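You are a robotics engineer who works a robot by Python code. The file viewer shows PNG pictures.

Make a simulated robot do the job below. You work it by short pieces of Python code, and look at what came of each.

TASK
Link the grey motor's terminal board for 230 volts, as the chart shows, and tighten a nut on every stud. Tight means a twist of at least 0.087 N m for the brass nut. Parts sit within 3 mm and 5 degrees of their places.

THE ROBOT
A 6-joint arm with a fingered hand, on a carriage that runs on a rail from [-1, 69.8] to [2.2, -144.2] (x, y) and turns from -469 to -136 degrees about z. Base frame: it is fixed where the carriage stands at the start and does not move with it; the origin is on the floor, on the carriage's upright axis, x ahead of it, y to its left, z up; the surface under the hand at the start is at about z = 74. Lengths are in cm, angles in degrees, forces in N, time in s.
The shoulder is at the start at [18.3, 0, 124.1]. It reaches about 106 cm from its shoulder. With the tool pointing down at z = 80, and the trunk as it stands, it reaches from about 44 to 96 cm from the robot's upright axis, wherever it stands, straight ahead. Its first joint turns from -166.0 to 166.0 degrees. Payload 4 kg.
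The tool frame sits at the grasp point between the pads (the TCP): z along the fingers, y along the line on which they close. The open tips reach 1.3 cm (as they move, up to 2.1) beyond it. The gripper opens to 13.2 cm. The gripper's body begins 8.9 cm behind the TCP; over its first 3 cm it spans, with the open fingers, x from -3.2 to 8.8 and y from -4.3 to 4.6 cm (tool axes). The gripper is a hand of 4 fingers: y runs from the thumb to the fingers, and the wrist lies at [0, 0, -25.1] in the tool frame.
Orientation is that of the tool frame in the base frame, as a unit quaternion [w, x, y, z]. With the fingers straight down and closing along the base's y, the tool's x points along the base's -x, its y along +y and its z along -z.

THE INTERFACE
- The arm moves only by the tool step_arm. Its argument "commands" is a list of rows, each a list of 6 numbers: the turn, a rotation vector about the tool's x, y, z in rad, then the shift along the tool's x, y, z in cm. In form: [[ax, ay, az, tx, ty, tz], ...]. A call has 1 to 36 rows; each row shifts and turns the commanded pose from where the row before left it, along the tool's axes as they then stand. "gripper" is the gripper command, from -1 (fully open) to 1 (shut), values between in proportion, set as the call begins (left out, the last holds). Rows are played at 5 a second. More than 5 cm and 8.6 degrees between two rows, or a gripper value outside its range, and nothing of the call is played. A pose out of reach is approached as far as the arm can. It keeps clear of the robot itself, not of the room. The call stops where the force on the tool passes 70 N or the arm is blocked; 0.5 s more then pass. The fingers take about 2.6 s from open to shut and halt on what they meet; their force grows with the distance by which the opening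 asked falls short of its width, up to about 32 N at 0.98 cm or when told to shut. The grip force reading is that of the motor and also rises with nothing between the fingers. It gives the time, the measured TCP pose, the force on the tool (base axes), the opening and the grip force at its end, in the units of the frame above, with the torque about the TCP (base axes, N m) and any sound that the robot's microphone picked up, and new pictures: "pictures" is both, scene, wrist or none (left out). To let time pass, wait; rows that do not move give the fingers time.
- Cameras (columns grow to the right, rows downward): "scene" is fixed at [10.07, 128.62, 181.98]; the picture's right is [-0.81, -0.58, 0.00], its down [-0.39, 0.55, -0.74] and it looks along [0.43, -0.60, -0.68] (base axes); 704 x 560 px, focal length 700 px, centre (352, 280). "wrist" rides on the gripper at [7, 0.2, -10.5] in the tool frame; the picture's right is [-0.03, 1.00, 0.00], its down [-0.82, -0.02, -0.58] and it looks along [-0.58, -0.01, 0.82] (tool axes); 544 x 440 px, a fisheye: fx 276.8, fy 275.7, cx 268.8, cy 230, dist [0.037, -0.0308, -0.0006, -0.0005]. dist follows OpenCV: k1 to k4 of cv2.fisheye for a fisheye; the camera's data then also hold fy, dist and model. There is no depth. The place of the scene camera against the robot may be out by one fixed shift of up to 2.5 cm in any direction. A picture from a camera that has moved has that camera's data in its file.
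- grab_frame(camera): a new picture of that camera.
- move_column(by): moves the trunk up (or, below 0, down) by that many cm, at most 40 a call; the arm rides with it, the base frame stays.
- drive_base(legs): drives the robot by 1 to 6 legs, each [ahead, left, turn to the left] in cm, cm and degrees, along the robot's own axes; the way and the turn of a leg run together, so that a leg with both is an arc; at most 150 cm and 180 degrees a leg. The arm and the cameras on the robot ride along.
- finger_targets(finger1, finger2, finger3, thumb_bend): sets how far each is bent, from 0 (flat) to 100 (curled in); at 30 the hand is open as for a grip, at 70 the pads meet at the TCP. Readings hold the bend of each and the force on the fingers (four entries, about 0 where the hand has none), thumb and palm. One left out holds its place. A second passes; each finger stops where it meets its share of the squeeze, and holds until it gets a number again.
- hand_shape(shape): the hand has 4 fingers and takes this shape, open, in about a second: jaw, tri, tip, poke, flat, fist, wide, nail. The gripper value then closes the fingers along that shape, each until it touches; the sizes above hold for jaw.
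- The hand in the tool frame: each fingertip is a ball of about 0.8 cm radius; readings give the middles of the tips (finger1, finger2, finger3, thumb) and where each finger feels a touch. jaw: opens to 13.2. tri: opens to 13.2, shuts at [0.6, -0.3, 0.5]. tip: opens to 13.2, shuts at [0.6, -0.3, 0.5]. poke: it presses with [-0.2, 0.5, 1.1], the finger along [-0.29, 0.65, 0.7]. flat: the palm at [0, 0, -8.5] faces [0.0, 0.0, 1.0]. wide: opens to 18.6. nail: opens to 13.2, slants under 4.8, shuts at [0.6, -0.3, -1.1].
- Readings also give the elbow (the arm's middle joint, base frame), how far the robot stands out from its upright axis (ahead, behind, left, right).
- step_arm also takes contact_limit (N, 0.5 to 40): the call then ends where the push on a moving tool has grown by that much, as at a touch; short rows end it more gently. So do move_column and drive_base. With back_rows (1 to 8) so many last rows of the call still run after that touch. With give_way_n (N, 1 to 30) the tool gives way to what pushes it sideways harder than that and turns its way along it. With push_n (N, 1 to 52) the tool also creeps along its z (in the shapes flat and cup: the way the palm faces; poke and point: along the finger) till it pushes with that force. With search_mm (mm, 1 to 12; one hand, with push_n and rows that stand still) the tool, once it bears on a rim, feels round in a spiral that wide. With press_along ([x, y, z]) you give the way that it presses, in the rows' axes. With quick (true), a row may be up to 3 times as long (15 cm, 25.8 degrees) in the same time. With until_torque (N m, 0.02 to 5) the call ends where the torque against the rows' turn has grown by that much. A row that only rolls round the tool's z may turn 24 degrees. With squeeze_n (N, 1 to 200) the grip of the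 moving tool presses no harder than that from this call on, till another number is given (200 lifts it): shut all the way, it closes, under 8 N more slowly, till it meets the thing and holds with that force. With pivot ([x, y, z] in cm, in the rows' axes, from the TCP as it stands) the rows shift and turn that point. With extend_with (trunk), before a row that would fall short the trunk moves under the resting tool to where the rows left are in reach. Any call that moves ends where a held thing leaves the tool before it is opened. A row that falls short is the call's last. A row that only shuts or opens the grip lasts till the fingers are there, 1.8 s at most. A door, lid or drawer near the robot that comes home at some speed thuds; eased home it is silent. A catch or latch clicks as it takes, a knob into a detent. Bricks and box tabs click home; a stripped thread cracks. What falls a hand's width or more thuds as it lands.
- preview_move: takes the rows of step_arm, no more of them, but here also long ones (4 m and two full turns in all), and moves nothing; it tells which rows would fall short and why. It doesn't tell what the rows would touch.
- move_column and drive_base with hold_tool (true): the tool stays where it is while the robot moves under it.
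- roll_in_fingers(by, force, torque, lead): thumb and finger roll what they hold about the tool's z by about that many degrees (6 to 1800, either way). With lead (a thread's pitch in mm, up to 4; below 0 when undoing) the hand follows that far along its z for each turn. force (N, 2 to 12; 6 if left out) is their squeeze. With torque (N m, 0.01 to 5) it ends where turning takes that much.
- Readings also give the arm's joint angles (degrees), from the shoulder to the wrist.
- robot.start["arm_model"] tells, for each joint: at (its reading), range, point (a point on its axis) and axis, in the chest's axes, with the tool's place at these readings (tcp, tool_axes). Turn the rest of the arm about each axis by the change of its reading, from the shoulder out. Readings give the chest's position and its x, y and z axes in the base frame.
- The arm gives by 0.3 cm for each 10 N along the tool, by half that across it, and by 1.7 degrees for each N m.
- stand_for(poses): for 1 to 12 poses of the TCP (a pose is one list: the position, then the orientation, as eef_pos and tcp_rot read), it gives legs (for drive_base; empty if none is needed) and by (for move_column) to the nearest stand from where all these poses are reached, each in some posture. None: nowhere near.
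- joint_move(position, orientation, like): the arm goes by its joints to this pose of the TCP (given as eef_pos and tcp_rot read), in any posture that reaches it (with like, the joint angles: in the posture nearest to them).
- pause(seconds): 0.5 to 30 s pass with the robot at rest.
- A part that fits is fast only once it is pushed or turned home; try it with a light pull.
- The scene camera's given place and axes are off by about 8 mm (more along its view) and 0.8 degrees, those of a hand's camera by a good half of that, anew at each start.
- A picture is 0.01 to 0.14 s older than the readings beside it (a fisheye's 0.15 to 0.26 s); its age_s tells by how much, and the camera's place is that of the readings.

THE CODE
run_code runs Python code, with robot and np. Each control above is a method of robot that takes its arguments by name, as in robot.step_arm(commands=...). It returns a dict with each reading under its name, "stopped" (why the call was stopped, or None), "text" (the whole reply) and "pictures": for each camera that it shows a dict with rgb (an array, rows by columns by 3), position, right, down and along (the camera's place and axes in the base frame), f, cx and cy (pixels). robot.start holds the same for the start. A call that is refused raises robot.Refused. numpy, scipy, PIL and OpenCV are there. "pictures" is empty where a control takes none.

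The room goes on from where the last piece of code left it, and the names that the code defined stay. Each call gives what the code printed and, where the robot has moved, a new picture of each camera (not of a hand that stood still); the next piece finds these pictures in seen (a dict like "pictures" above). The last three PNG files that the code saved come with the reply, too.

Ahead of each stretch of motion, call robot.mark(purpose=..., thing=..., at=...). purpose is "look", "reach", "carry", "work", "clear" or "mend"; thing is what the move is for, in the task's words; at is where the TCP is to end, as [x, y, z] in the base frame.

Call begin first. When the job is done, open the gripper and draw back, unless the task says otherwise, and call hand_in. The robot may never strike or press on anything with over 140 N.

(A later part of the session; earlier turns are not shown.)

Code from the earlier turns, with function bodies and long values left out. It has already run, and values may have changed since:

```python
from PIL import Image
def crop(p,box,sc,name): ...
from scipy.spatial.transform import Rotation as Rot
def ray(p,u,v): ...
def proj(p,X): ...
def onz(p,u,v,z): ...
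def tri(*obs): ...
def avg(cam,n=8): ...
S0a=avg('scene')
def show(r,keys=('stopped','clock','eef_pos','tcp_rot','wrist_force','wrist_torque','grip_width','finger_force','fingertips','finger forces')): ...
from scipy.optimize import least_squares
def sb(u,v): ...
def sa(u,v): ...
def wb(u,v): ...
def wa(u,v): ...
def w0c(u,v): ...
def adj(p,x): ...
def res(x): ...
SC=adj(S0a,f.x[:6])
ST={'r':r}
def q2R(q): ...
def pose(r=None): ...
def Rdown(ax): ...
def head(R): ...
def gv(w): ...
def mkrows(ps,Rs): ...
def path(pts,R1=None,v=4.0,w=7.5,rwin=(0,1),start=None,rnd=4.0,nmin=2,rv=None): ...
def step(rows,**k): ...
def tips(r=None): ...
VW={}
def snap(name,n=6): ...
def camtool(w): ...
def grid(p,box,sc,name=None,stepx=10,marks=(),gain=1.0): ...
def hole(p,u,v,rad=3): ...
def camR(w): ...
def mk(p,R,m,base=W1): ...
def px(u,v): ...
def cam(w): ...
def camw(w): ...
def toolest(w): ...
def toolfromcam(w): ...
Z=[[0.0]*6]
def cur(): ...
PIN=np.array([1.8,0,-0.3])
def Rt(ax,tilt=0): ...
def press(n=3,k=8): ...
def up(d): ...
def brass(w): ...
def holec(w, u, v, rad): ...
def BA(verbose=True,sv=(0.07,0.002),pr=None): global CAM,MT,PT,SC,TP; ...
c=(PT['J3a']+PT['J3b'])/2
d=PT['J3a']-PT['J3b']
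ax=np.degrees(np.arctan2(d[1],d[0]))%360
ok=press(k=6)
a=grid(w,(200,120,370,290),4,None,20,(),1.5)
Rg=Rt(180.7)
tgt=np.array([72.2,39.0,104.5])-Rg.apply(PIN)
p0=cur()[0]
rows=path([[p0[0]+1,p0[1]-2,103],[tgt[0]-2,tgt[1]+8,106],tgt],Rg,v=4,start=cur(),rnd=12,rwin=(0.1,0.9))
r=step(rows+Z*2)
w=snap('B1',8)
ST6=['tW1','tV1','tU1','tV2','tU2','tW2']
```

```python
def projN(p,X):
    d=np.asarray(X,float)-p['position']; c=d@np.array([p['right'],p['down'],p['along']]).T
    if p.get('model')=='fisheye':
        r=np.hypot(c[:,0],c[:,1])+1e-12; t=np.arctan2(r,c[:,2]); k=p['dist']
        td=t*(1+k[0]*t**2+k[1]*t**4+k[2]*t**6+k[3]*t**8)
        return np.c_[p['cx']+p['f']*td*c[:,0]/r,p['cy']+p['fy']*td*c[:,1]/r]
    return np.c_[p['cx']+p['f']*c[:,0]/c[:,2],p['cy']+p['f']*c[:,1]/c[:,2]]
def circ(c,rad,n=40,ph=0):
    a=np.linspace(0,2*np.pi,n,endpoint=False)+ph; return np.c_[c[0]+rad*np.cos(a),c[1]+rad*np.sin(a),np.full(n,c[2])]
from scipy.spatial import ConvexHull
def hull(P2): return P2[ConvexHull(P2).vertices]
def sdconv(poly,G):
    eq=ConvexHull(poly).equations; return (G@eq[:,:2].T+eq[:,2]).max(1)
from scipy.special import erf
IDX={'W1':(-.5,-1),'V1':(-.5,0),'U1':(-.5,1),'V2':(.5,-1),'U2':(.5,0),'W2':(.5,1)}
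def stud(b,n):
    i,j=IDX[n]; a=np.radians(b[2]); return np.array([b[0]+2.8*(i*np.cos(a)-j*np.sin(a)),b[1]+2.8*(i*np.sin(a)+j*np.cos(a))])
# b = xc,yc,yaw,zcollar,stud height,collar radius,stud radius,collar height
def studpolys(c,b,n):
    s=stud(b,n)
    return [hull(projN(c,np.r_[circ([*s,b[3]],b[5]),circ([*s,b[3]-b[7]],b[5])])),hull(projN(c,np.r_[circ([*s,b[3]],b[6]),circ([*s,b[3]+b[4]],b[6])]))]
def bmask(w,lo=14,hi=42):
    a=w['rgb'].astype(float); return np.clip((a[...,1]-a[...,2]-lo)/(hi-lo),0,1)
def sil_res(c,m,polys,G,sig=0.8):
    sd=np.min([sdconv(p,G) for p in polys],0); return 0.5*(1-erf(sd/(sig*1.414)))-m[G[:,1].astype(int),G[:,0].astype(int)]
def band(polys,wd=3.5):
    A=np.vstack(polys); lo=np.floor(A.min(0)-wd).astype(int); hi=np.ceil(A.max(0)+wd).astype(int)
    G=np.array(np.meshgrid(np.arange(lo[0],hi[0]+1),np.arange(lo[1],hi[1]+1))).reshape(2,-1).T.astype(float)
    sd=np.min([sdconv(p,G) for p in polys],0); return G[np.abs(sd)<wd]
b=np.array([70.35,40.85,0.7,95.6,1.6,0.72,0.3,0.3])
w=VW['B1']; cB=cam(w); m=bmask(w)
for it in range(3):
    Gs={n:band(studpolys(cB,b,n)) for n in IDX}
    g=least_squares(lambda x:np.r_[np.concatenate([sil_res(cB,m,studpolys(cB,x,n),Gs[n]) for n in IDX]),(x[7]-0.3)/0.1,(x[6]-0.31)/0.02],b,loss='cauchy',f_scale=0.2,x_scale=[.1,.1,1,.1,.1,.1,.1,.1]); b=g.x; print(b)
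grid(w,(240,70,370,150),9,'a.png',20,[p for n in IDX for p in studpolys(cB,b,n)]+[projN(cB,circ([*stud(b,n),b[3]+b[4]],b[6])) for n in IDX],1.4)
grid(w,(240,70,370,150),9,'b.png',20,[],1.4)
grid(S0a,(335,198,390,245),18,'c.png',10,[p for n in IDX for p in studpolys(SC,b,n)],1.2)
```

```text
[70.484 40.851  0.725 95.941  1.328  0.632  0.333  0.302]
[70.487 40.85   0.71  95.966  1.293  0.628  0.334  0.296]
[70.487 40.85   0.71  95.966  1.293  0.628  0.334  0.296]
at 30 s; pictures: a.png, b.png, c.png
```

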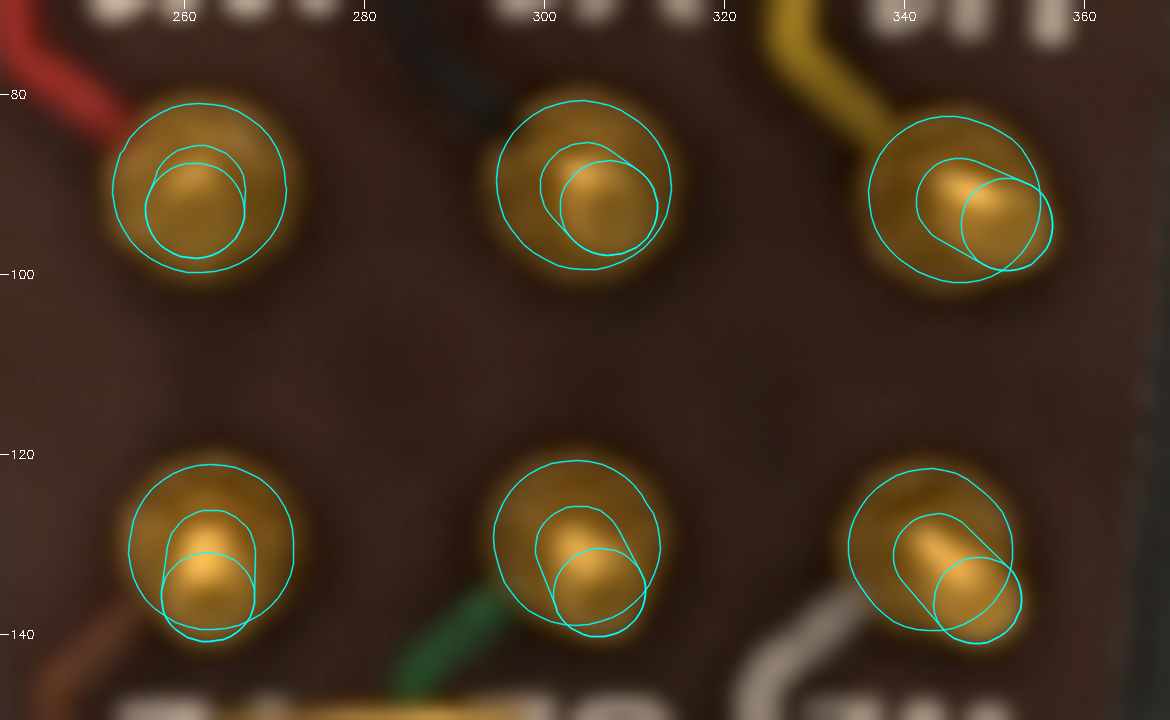

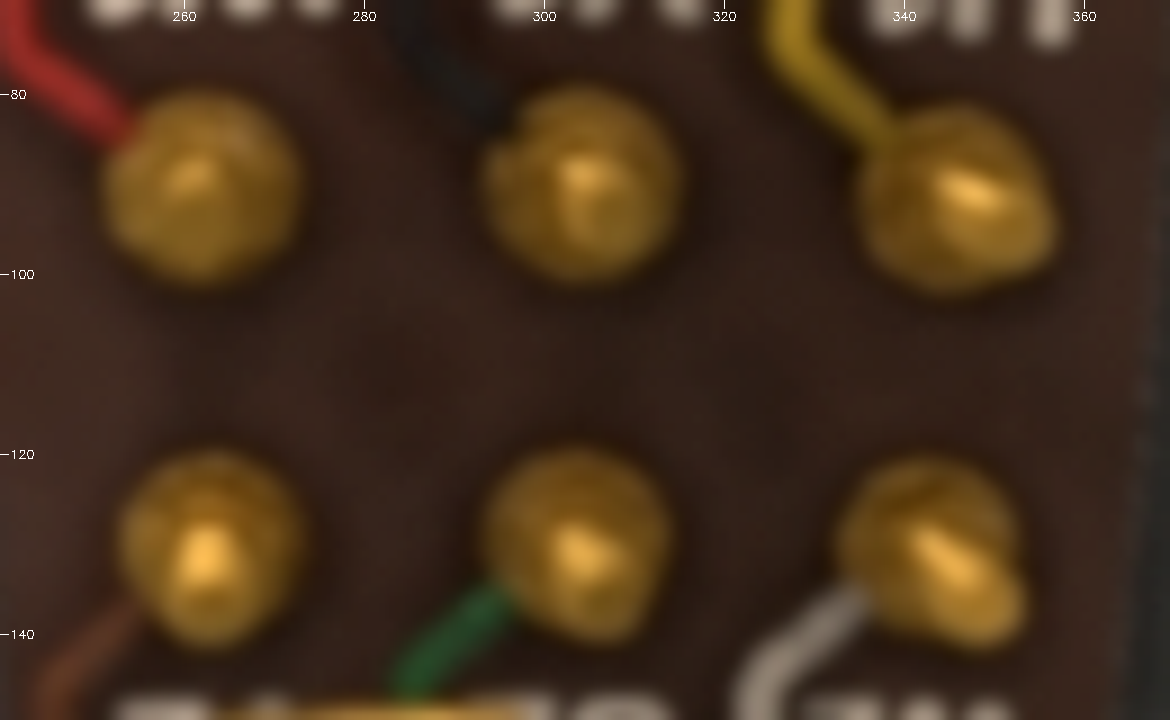

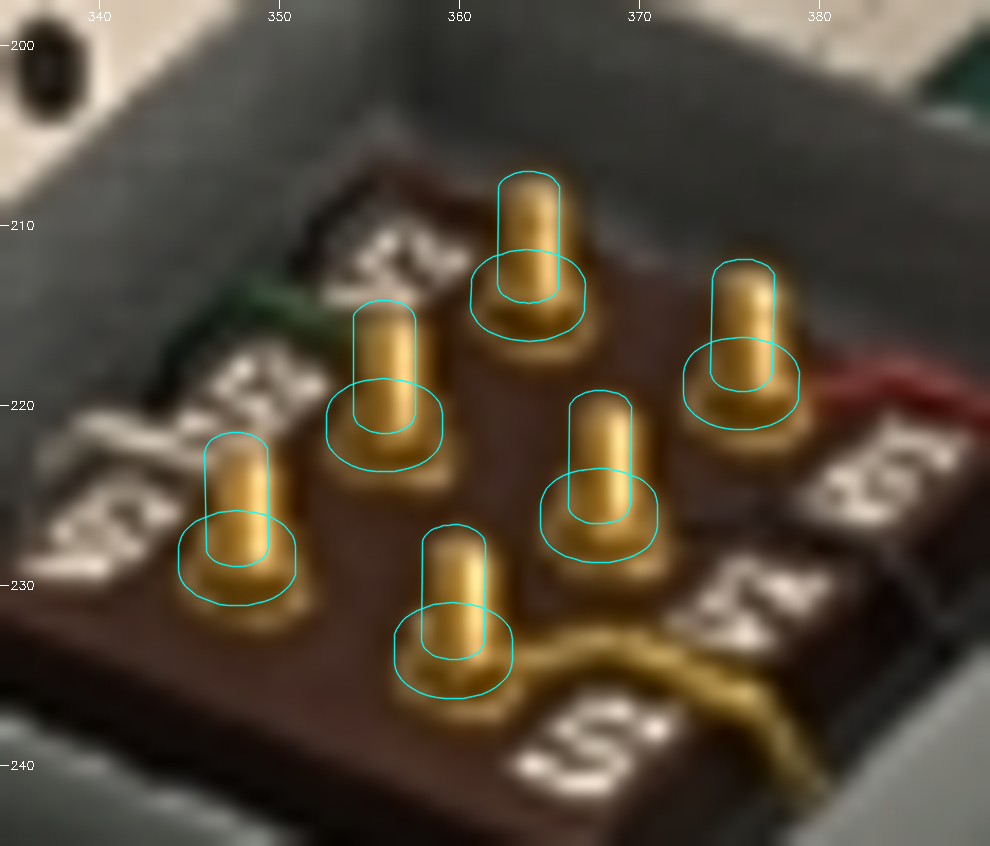

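```python
CT=lambda: mk(np.zeros(3),Rot.identity(),MT)
ct=CT()
for k in('J3p','J3c','J3l','B1'):
    w=VW[k]; m=bmask(w,10,30); out=[]
    for (u,v,rad) in((280,166,8),(279.5,224,6.5)):
        yy,xx=np.mgrid[:440,:544]; c=np.array([u,v],float)
        bb=brass(w)
        for _ in range(5):
            d=np.hypot(xx-c[0],yy-c[1]); wt=np.clip((0.30-bb)/0.15,0,1)*(d<rad*1.25); c=np.array([(wt*xx).sum(),(wt*yy).sum()])/wt.sum()
        out.append((c,np.sqrt(wt.sum()/np.pi),onz(ct,*c,-0.5)))
    print(k,out,np.linalg.norm(out[0][2]-out[1][2]))
ims=[grid(VW[k],(255,140,305,245),8,None,10,(),1.6) for k in('J3p','J3l','B1')]
Image.fromarray(np.hstack(ims)).save('a.png')
```

```text
J3p [(array([281.27 , 166.622]), np.float64(6.88331059956741), array([ 3.141, -0.029, -0.5  ])), (array([280.936, 224.921]), np.float64(4.609008357523438), array([ 0.342, -0.046, -0.5  ]))] 2.7987448169286493
J3c [(array([279.448, 166.594]), np.float64(6.966320634619899), array([ 3.143, -0.101, -0.5  ])), (array([279.295, 224.708]), np.float64(5.234910294274435), array([ 0.355, -0.119, -0.5  ]))] 2.788008150839055
J3l [(array([279.413, 165.928]), np.float64(6.5821654091778505), array([ 3.172, -0.102, -0.5  ])), (array([279.579, 223.885]), np.float64(5.894069020495049), array([ 0.4  , -0.106, -0.5  ]))] 2.772261429091112
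B1 [(array([280.895, 166.651]), np.float64(7.532840195391448), array([ 3.14 , -0.044, -0.5  ])), (array([280.399, 223.721]), np.float64(6.831252219280711), array([ 0.408, -0.07 , -0.5  ]))] 2.7322587439907444
at 30 s; pictures: a.png
```

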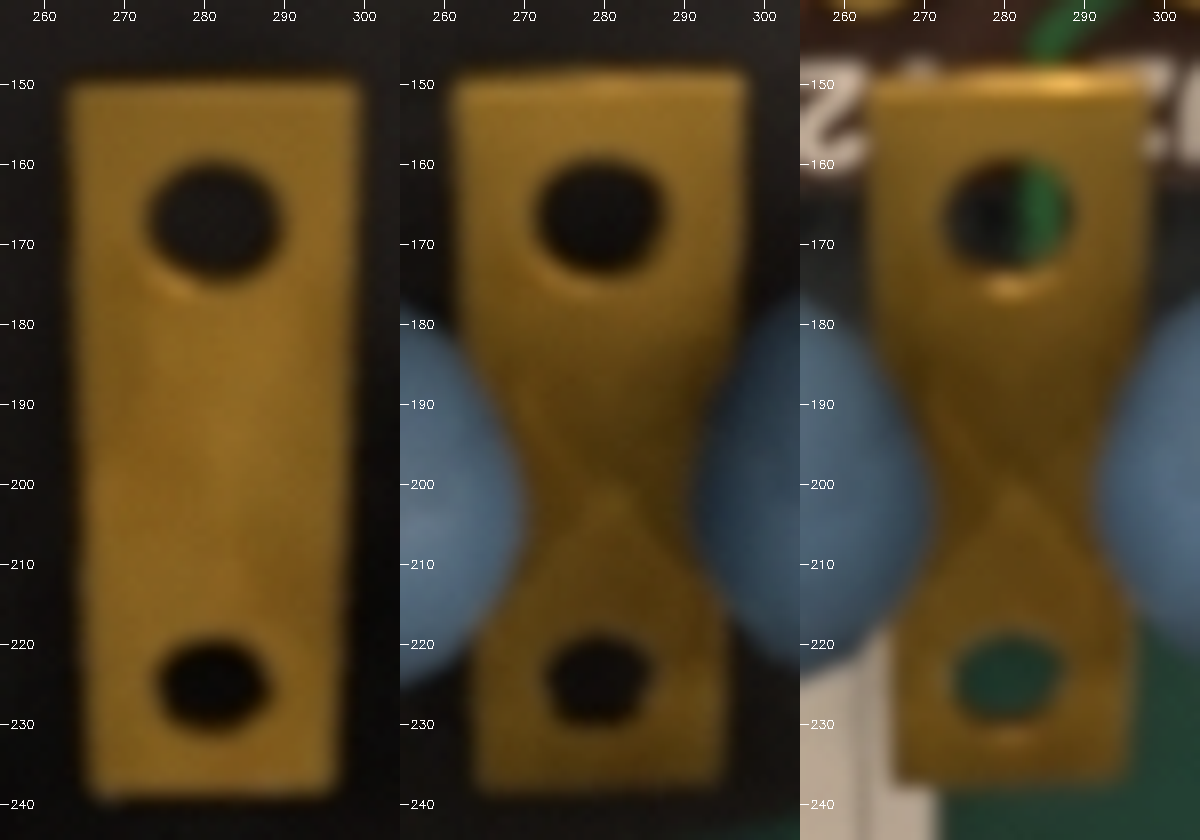

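```python
B=b.copy()
LC=np.array([1.77,-0.057,-0.33])
mid=(stud(B,'W1')+stud(B,'V2'))/2
Rg=Rt(181.25); tgt=np.r_[mid,97.6]-Rg.apply(LC)
robot.mark(purpose='carry',thing='link',at=tgt.tolist())
r=step(path([tgt+[0,0,2],tgt],Rg,v=2,start=toolfromcam(VW['B1']),rnd=2)+Z*2); show(r); print(tgt,cur()[0])
w=snap('B2',8); c2=cam(w)
grid(w,(235,110,435,260),6,'a.png',20,[p for n in IDX for p in studpolys(c2,B,n)],1.6)
grid(w,(235,110,435,260),6,'b.png',20,[],1.6)
grid(avg('scene'),(330,180,400,250),14,'c.png',10,[],1.2)
```

```text
stopped: None | clock: 31.1 | eef_pos: [72.23, 38.24, 97.32] | tcp_rot: [-0.001, -0.01, 1.0, -0.001] | wrist_force: [-0.2, 0.0, 0.5] | wrist_torque: [0.01, -0.03, -0.02] | grip_width: 0.44 | finger_force: 4.6 | fingertips: [[1.82, 1.07, -1.1], [-1.86, 0.53, -1.17], [-1.85, -0.67, -1.2], [1.85, -1.26, -1.12]] | finger forces: [4.9, 0.1, 0.0, 0.0, 4.9, 0.0]
[72.29  38.146 97.27 ] [72.232 38.174 97.306]
at 31 s; pictures: scene, wrist, a.png, b.png, c.png
```

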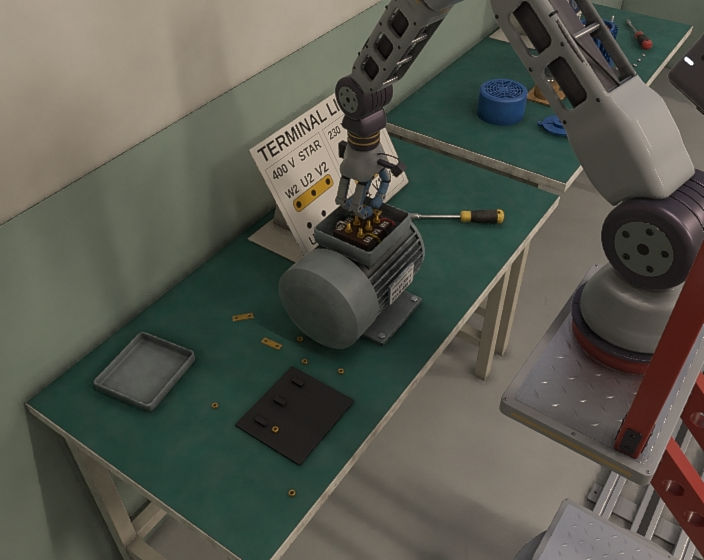

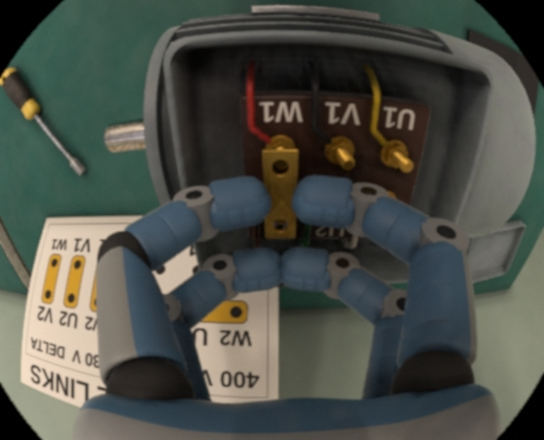

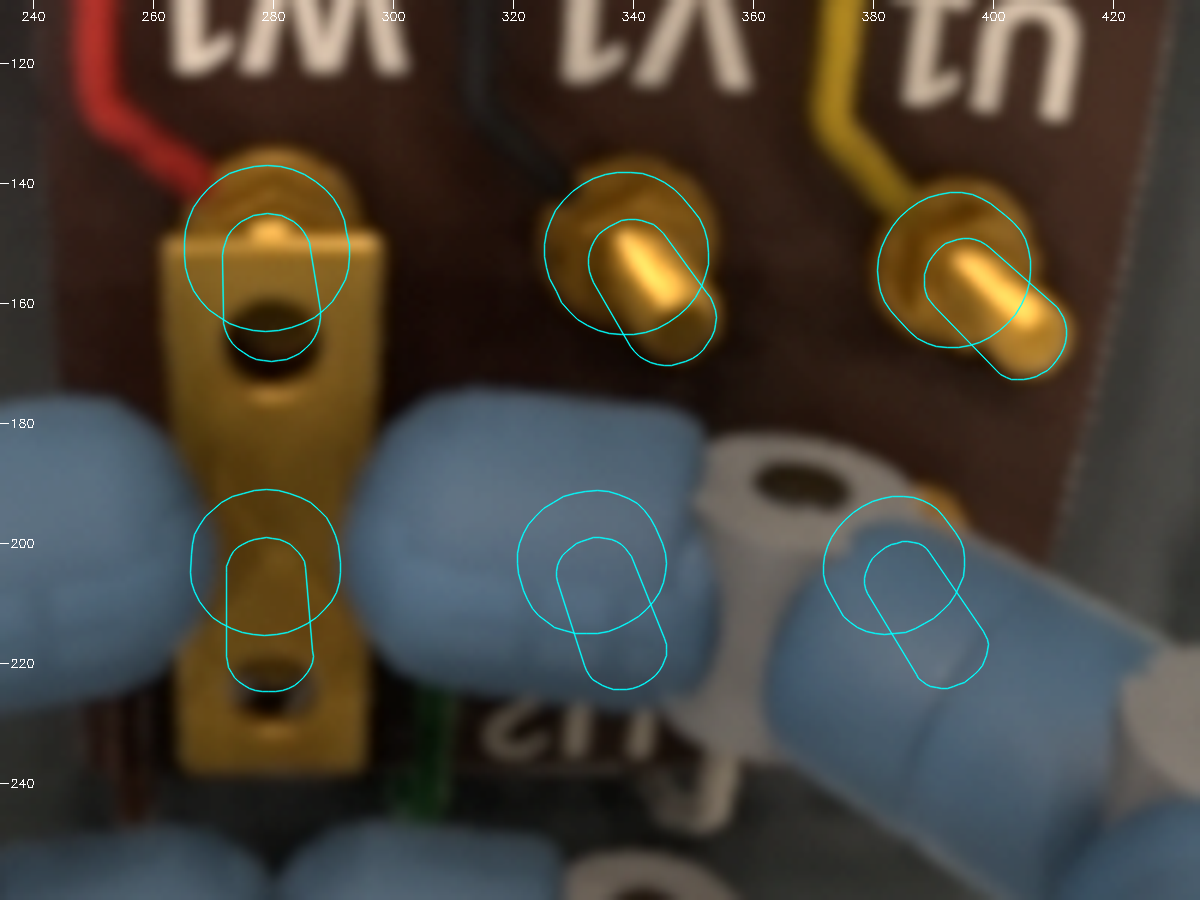

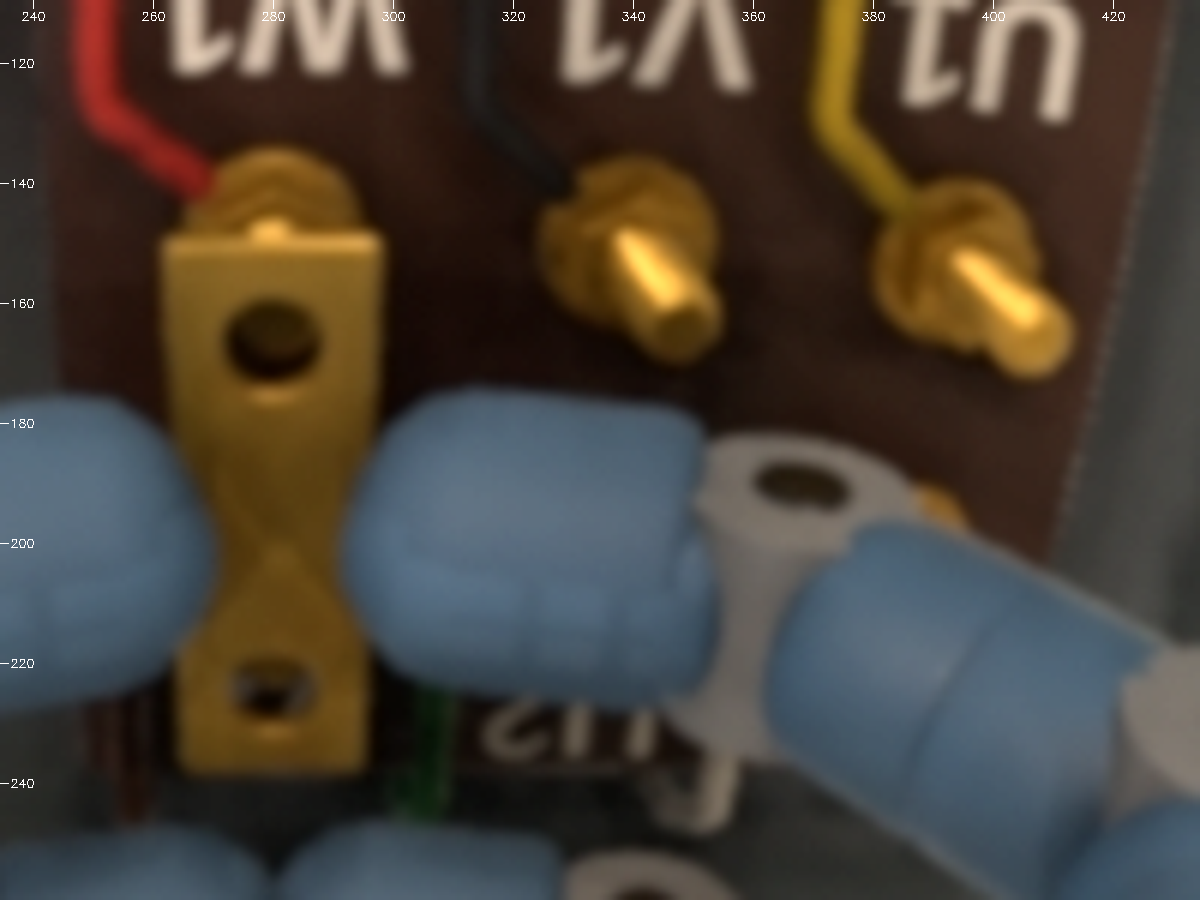

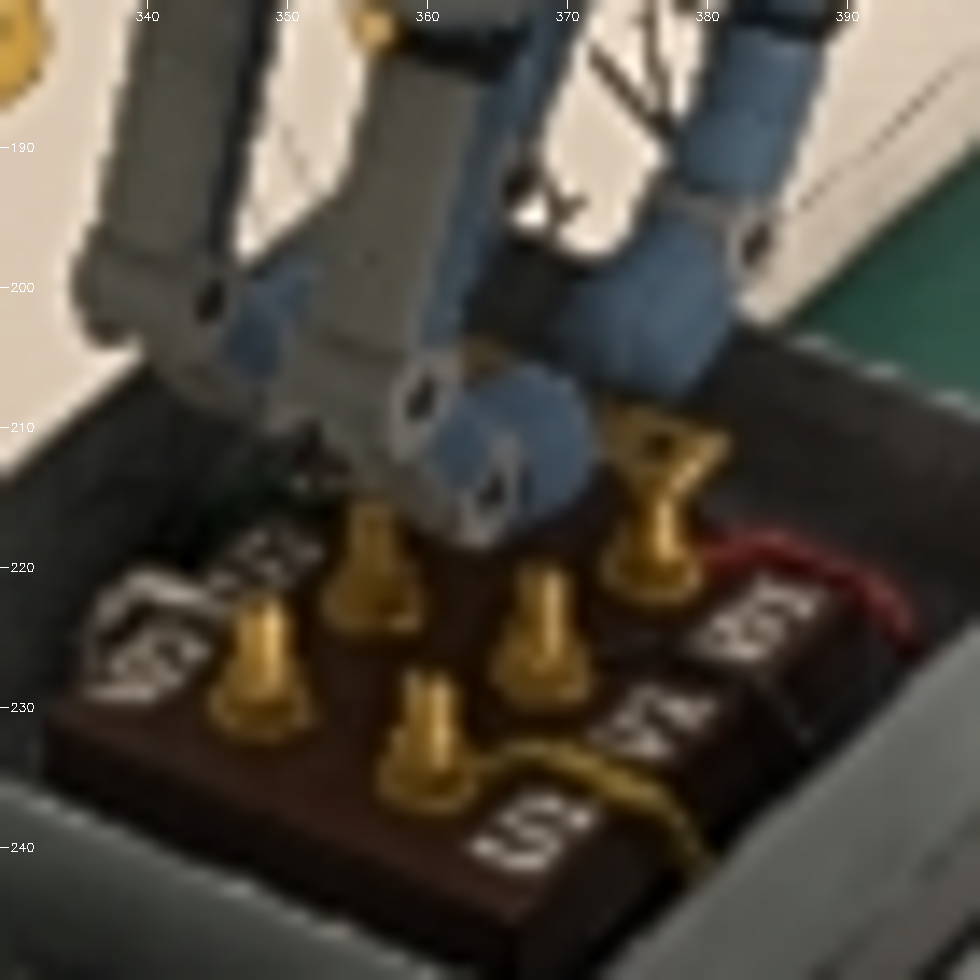

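```python
def fitboard(c,tops,b0,zs=0.05,ys=0.3):
    def rs(x):
        o=[(proj(c,[*stud(x,n),x[3]])-uv)/0.4 for n,uv in tops.items()]
        return np.r_[np.concatenate(o),(x[2]-b0[2])/ys,(x[3]-b0[3])/zs]
    g=least_squares(rs,b0); return g.x,g.fun
t1=dict(W1=(261.5,93.5),V1=(307.3,93.3),U1=(351.7,95),V2=(262.5,136.8),U2=(306.6,136.3),W2=(348.5,136.8))
print(fitboard(cB,t1,[70.49,40.85,0.7,97.3],zs=1,ys=2))
x,e=fitboard(c2,dict(V1=(347.5,164.5),U1=(406.7,166.7)),[70.49,40.85,0.7,97.3],zs=0.15); print(x,e)
T2=toolfromcam(VW['B2'])
for n in('W1','V2'): print(n,T2[1].inv().apply(np.r_[stud(x,n),x[3]]-T2[0]))
for uv in((279.8,166.5),(279.8,224)): print(onz(ct,*uv,-0.43))
```

```text
(array([70.521, 40.861,  0.805, 97.332]), array([-0.636,  0.324,  0.207, -0.109,  0.186,  0.127,  0.665, -0.246, -0.497, -0.406,  0.095,  0.306,  0.052,  0.032]))
[70.53  40.913  0.843 97.278] [-0.05  -0.602  0.038  0.642  0.476 -0.15 ]
W1 [ 3.062 -0.013  0.03 ]
V2 [ 0.262 -0.034  0.029]
[ 3.118 -0.085 -0.43 ]
[ 0.345 -0.094 -0.43 ]
at 31 s; pictures: none, as the robot has not moved
```

```python
robot.mark(purpose='carry',thing='link',at=(pose()[0]-[0,0,1.5]).tolist())
r=step([[0,0,0,-0.07,0.065,0.1]]+[[0,0,0,0,0,0.17]]*4+Z,contact_limit=2.0); show(r); print(r.get('touch'))
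w=snap('B3',8); c3=cam(w)
grid(w,(235,110,435,260),6,'b.png',20,[proj(c3,[*stud(x,n),x[3]]) for n in IDX],1.6)
```

```text
stopped: stopped in row 3: the force on the tool changed by as much as was asked; the commanded pose now lies on the row's line, as far along as the tool got | clock: 32.2 | eef_pos: [72.34, 38.13, 97.13] | tcp_rot: [-0.001, -0.01, 1.0, -0.001] | wrist_force: [0.0, -0.1, -0.1] | wrist_torque: [0.03, 0.0, 0.0] | grip_width: 0.44 | finger_force: 5.2 | fingertips: [[1.82, 1.07, -1.1], [-1.86, 0.53, -1.17], [-1.85, -0.67, -1.2], [1.85, -1.26, -1.12]] | finger forces: [4.8, 0.0, 0.0, 0.1, 4.9, 0.1]
[[1.76, 0.62, -0.37], None, None, [1.81, -0.81, -0.33]]
at 32 s; pictures: scene, wrist, b.png
```

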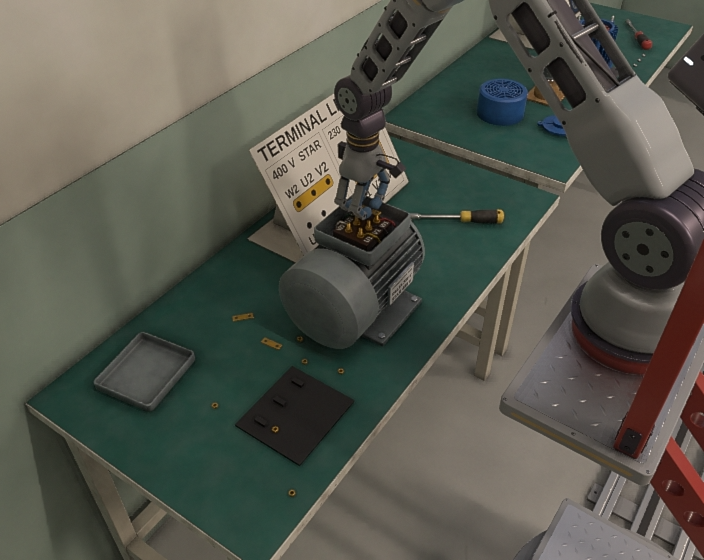

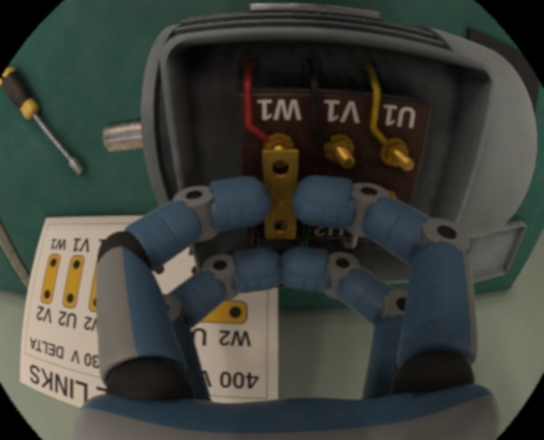

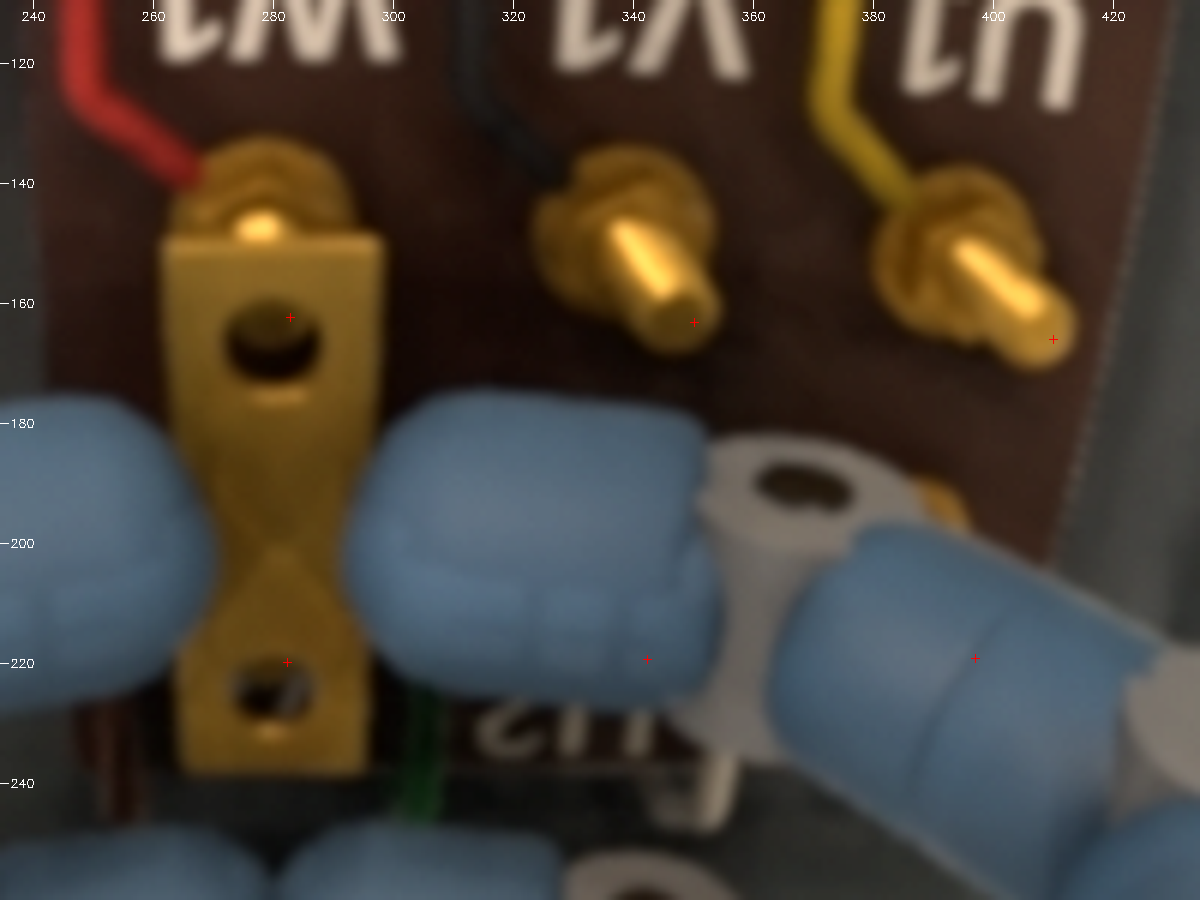

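```python
def rel(wn,tops,names,zs=0.1):
    w=VW[wn]; x,e=fitboard(cam(w),tops,[70.52,40.88,0.8,97.3],zs=zs,ys=0.15); T=toolfromcam(w)
    o=np.array([T[1].inv().apply(np.r_[stud(x,n),x[3]]-T[0]) for n in names]); print(wn,x,e.round(1),'\n',o); return o
o=rel('B3',dict(V1=(347.3,163.2),U1=(407.3,164.8)),['W1','V2'])
o=rel('B2',dict(V1=(347.5,164.5),U1=(406.7,166.7)),['W1','V2'])
ims=[grid(VW[k],(320,130,425,185),10,None,10,(),1.8) for k in('B2','B3')]
Image.fromarray(np.vstack(ims)).save('a.png')
ims=[grid(VW[k],(255,140,305,245),10,None,10,(),2.5) for k in('B2','B3')]
Image.fromarray(np.hstack(ims)).save('b.png')
```

```text
B3 [70.523 40.789  0.881 97.251] [-0.3 -1.4  0.3  1.5  0.5 -0.5] 
 [[ 3.192 -0.079 -0.126]
 [ 0.392 -0.096 -0.126]]
B2 [70.527 40.91   0.836 97.284] [-0.1 -0.6  0.1  0.7  0.2 -0.2] 
 [[ 3.065 -0.015  0.023]
 [ 0.265 -0.037  0.023]]
at 32 s; pictures: a.png, b.png
```

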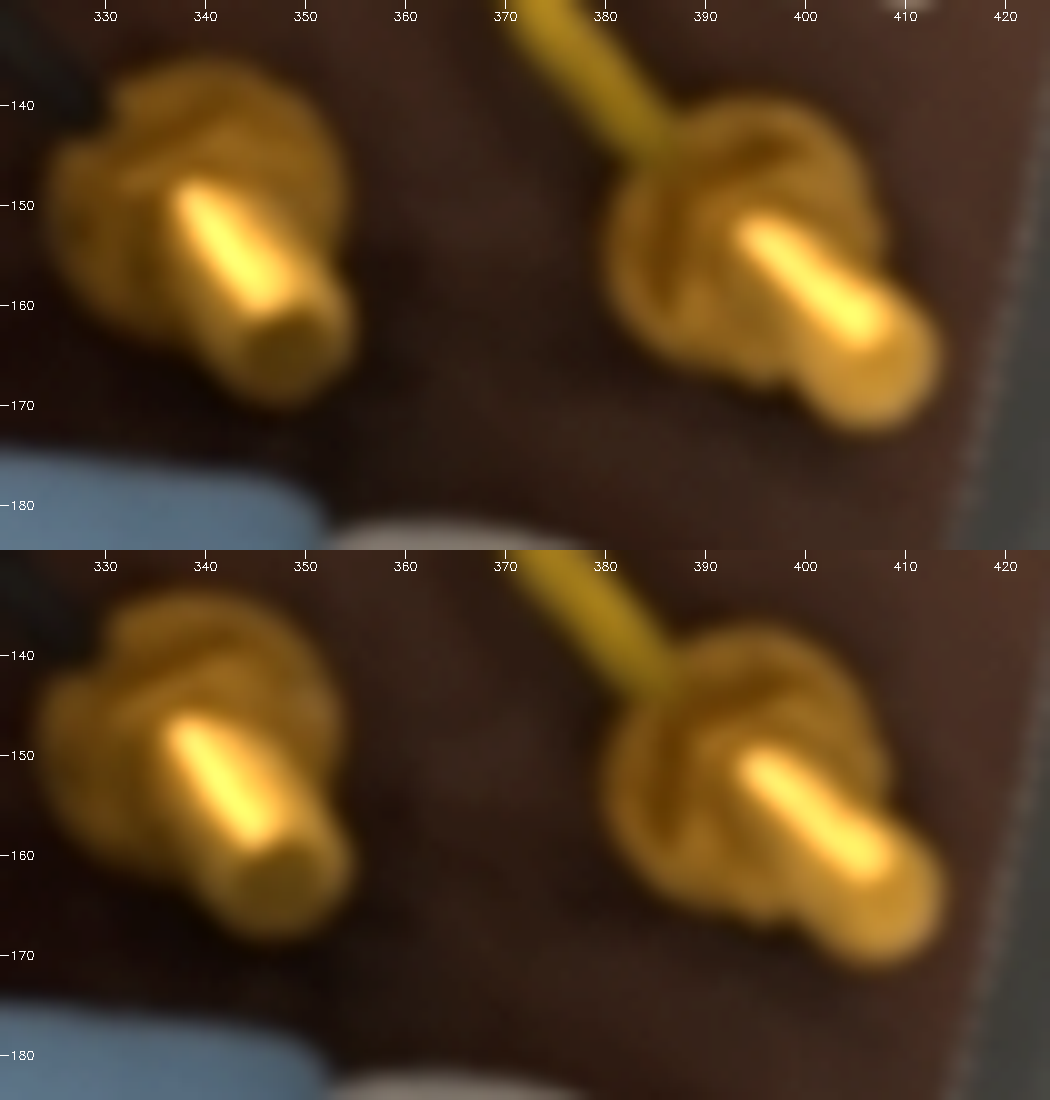

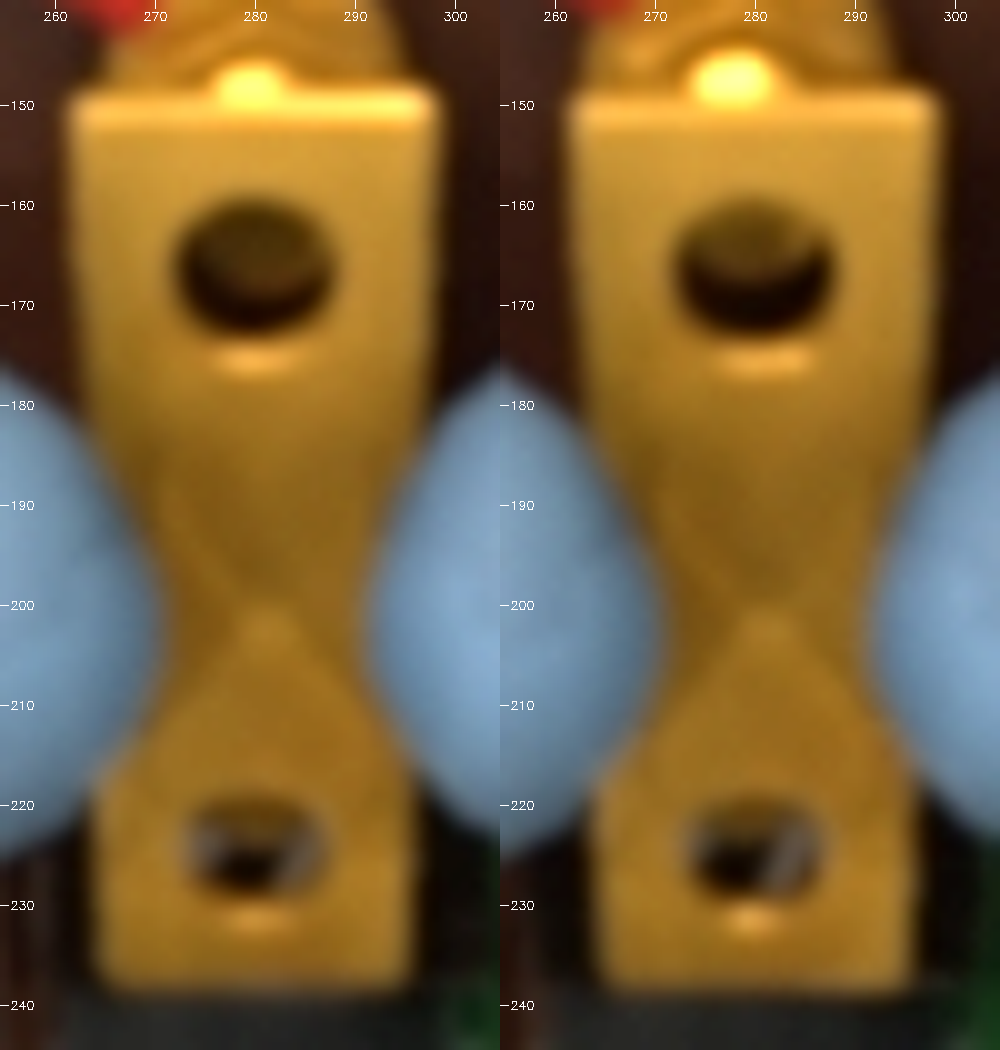

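```python
r=step([[0,0,0,0.05,0,0.05]]+[[0,0,0,0,0,0.15]]*4+Z,contact_limit=3.0); show(r); print(r.get('touch'))
w=snap('B4',8)
grid(w,(235,110,435,260),6,'b.png',20,[],1.8)
```

```text
stopped: stopped in row 3: the force on the tool changed by as much as was asked; the commanded pose now lies on the row's line, as far along as the tool got | clock: 33.4 | eef_pos: [72.33, 38.12, 97.06] | tcp_rot: [-0.001, -0.01, 1.0, -0.001] | wrist_force: [0.0, 0.2, 0.7] | wrist_torque: [-0.01, 0.03, -0.04] | grip_width: 0.45 | finger_force: 5.5 | fingertips: [[1.82, 1.07, -1.1], [-1.86, 0.53, -1.17], [-1.85, -0.67, -1.2], [1.85, -1.26, -1.12]] | finger forces: [5.2, 0.1, 0.0, 0.0, 5.1, 0.0]
[[1.8, 0.54, -0.4], None, None, [1.79, -0.81, -0.35]]
at 33 s; pictures: scene, wrist, b.png
```

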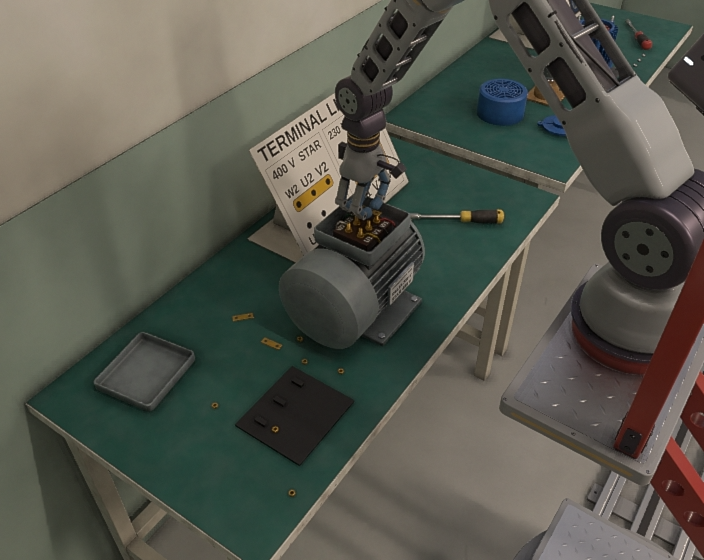

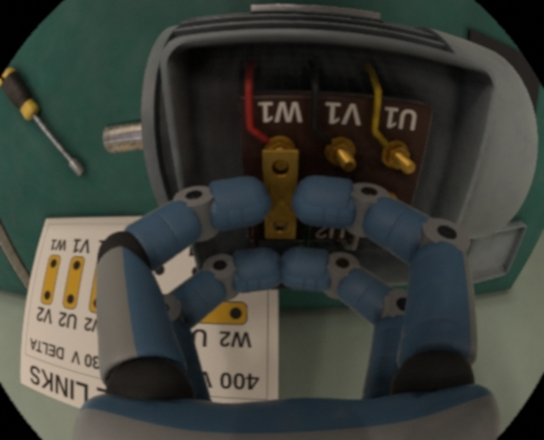

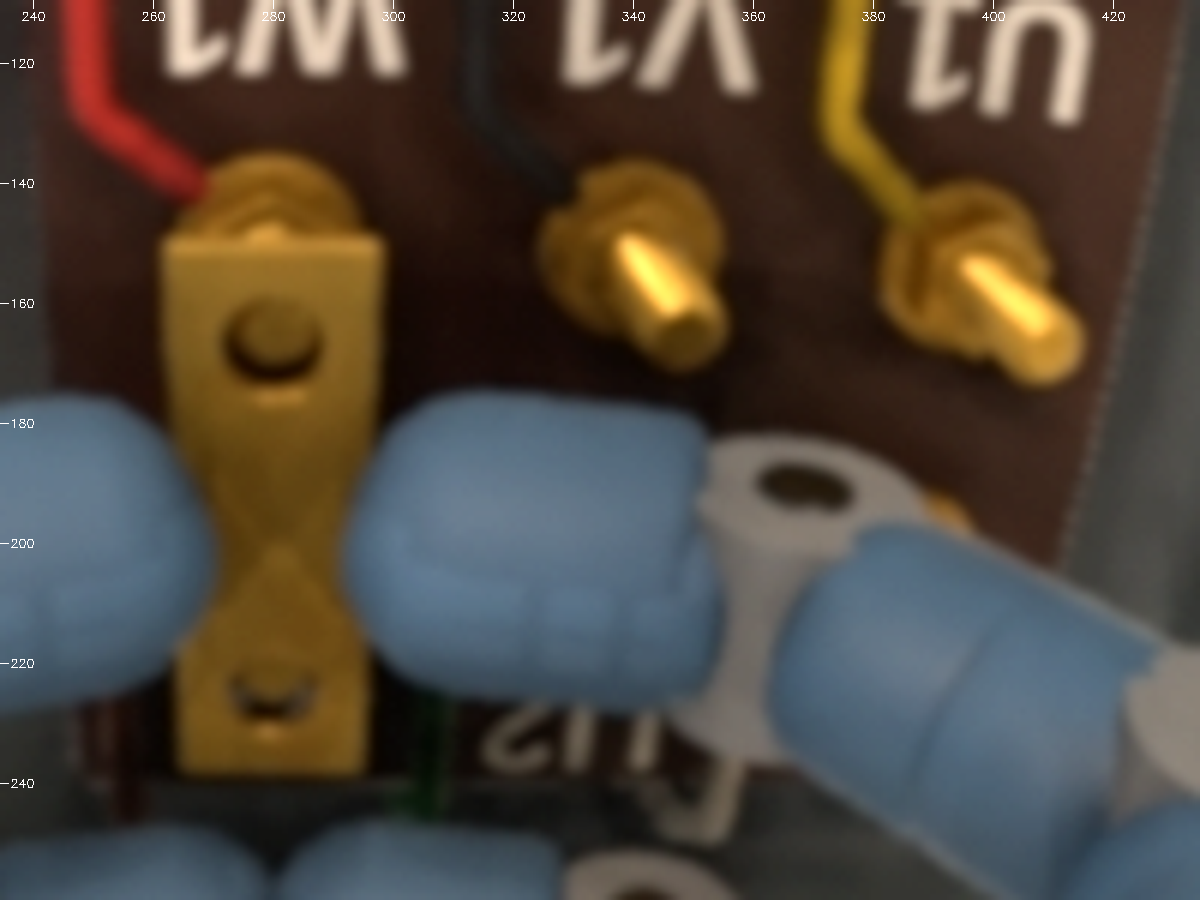

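```python
r=step(Z*7,push_n=2); show(r); print(r.get('touch'),r.get('mean force'))
w=snap('B5',8)
grid(w,(235,110,435,260),6,'b.png',20,[],1.8)
```

```text
stopped: None | clock: 34.9 | eef_pos: [72.31, 38.12, 97.04] | tcp_rot: [-0.001, -0.01, 1.0, -0.001] | wrist_force: [-1.5, -0.9, 1.4] | wrist_torque: [-0.01, 0.01, 0.01] | grip_width: 0.45 | finger_force: 5.0 | fingertips: [[1.82, 1.07, -1.1], [-1.86, 0.53, -1.17], [-1.85, -0.67, -1.2], [1.85, -1.26, -1.12]] | finger forces: [5.4, 0.0, 0.0, 0.0, 5.7, 0.0]
[[1.85, 0.61, -0.46], None, None, [1.86, -0.74, -0.42]] [-0.55, -0.03, 2.01]
at 35 s; pictures: scene, wrist, b.png
```

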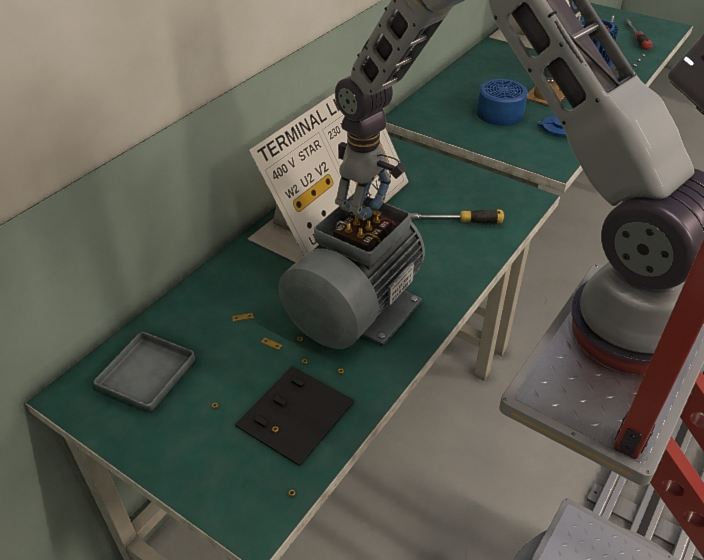

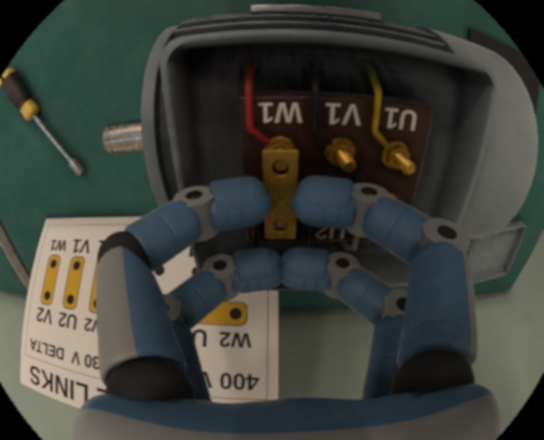

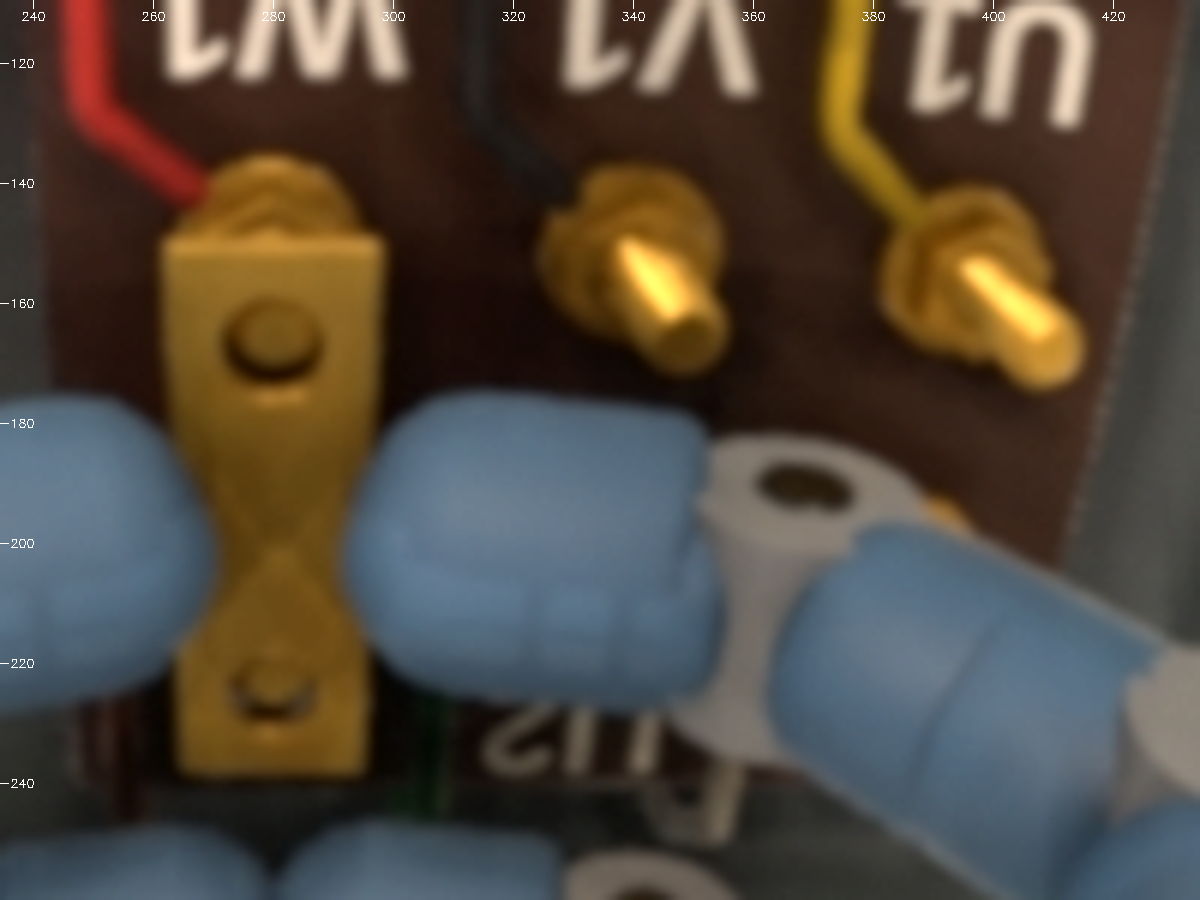

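```python
r=step([[0,0,0,0.03,0,0]]*2+Z*5,push_n=2); show(r); print(r.get('touch'),r.get('mean force'))
w=snap('B6',8)
ims=[grid(VW[k],(255,135,305,245),9,None,10,(),2.2) for k in('B4','B5','B6')]
Image.fromarray(np.hstack(ims)).save('b.png')
```

```text
stopped: None | clock: 36.5 | eef_pos: [72.22, 38.23, 97.07] | tcp_rot: [-0.001, -0.01, 1.0, -0.001] | wrist_force: [1.1, 0.7, -0.1] | wrist_torque: [-0.02, -0.02, 0.0] | grip_width: 0.45 | finger_force: 5.6 | fingertips: [[1.82, 1.07, -1.1], [-1.86, 0.53, -1.17], [-1.85, -0.67, -1.2], [1.85, -1.26, -1.12]] | finger forces: [4.8, 0.0, 0.0, 0.1, 5.1, 0.0]
[[1.81, 0.56, -0.43], None, None, [1.69, -0.83, -0.31]] [-0.45, -0.12, 1.01]
at 37 s; pictures: scene, wrist, b.png
```

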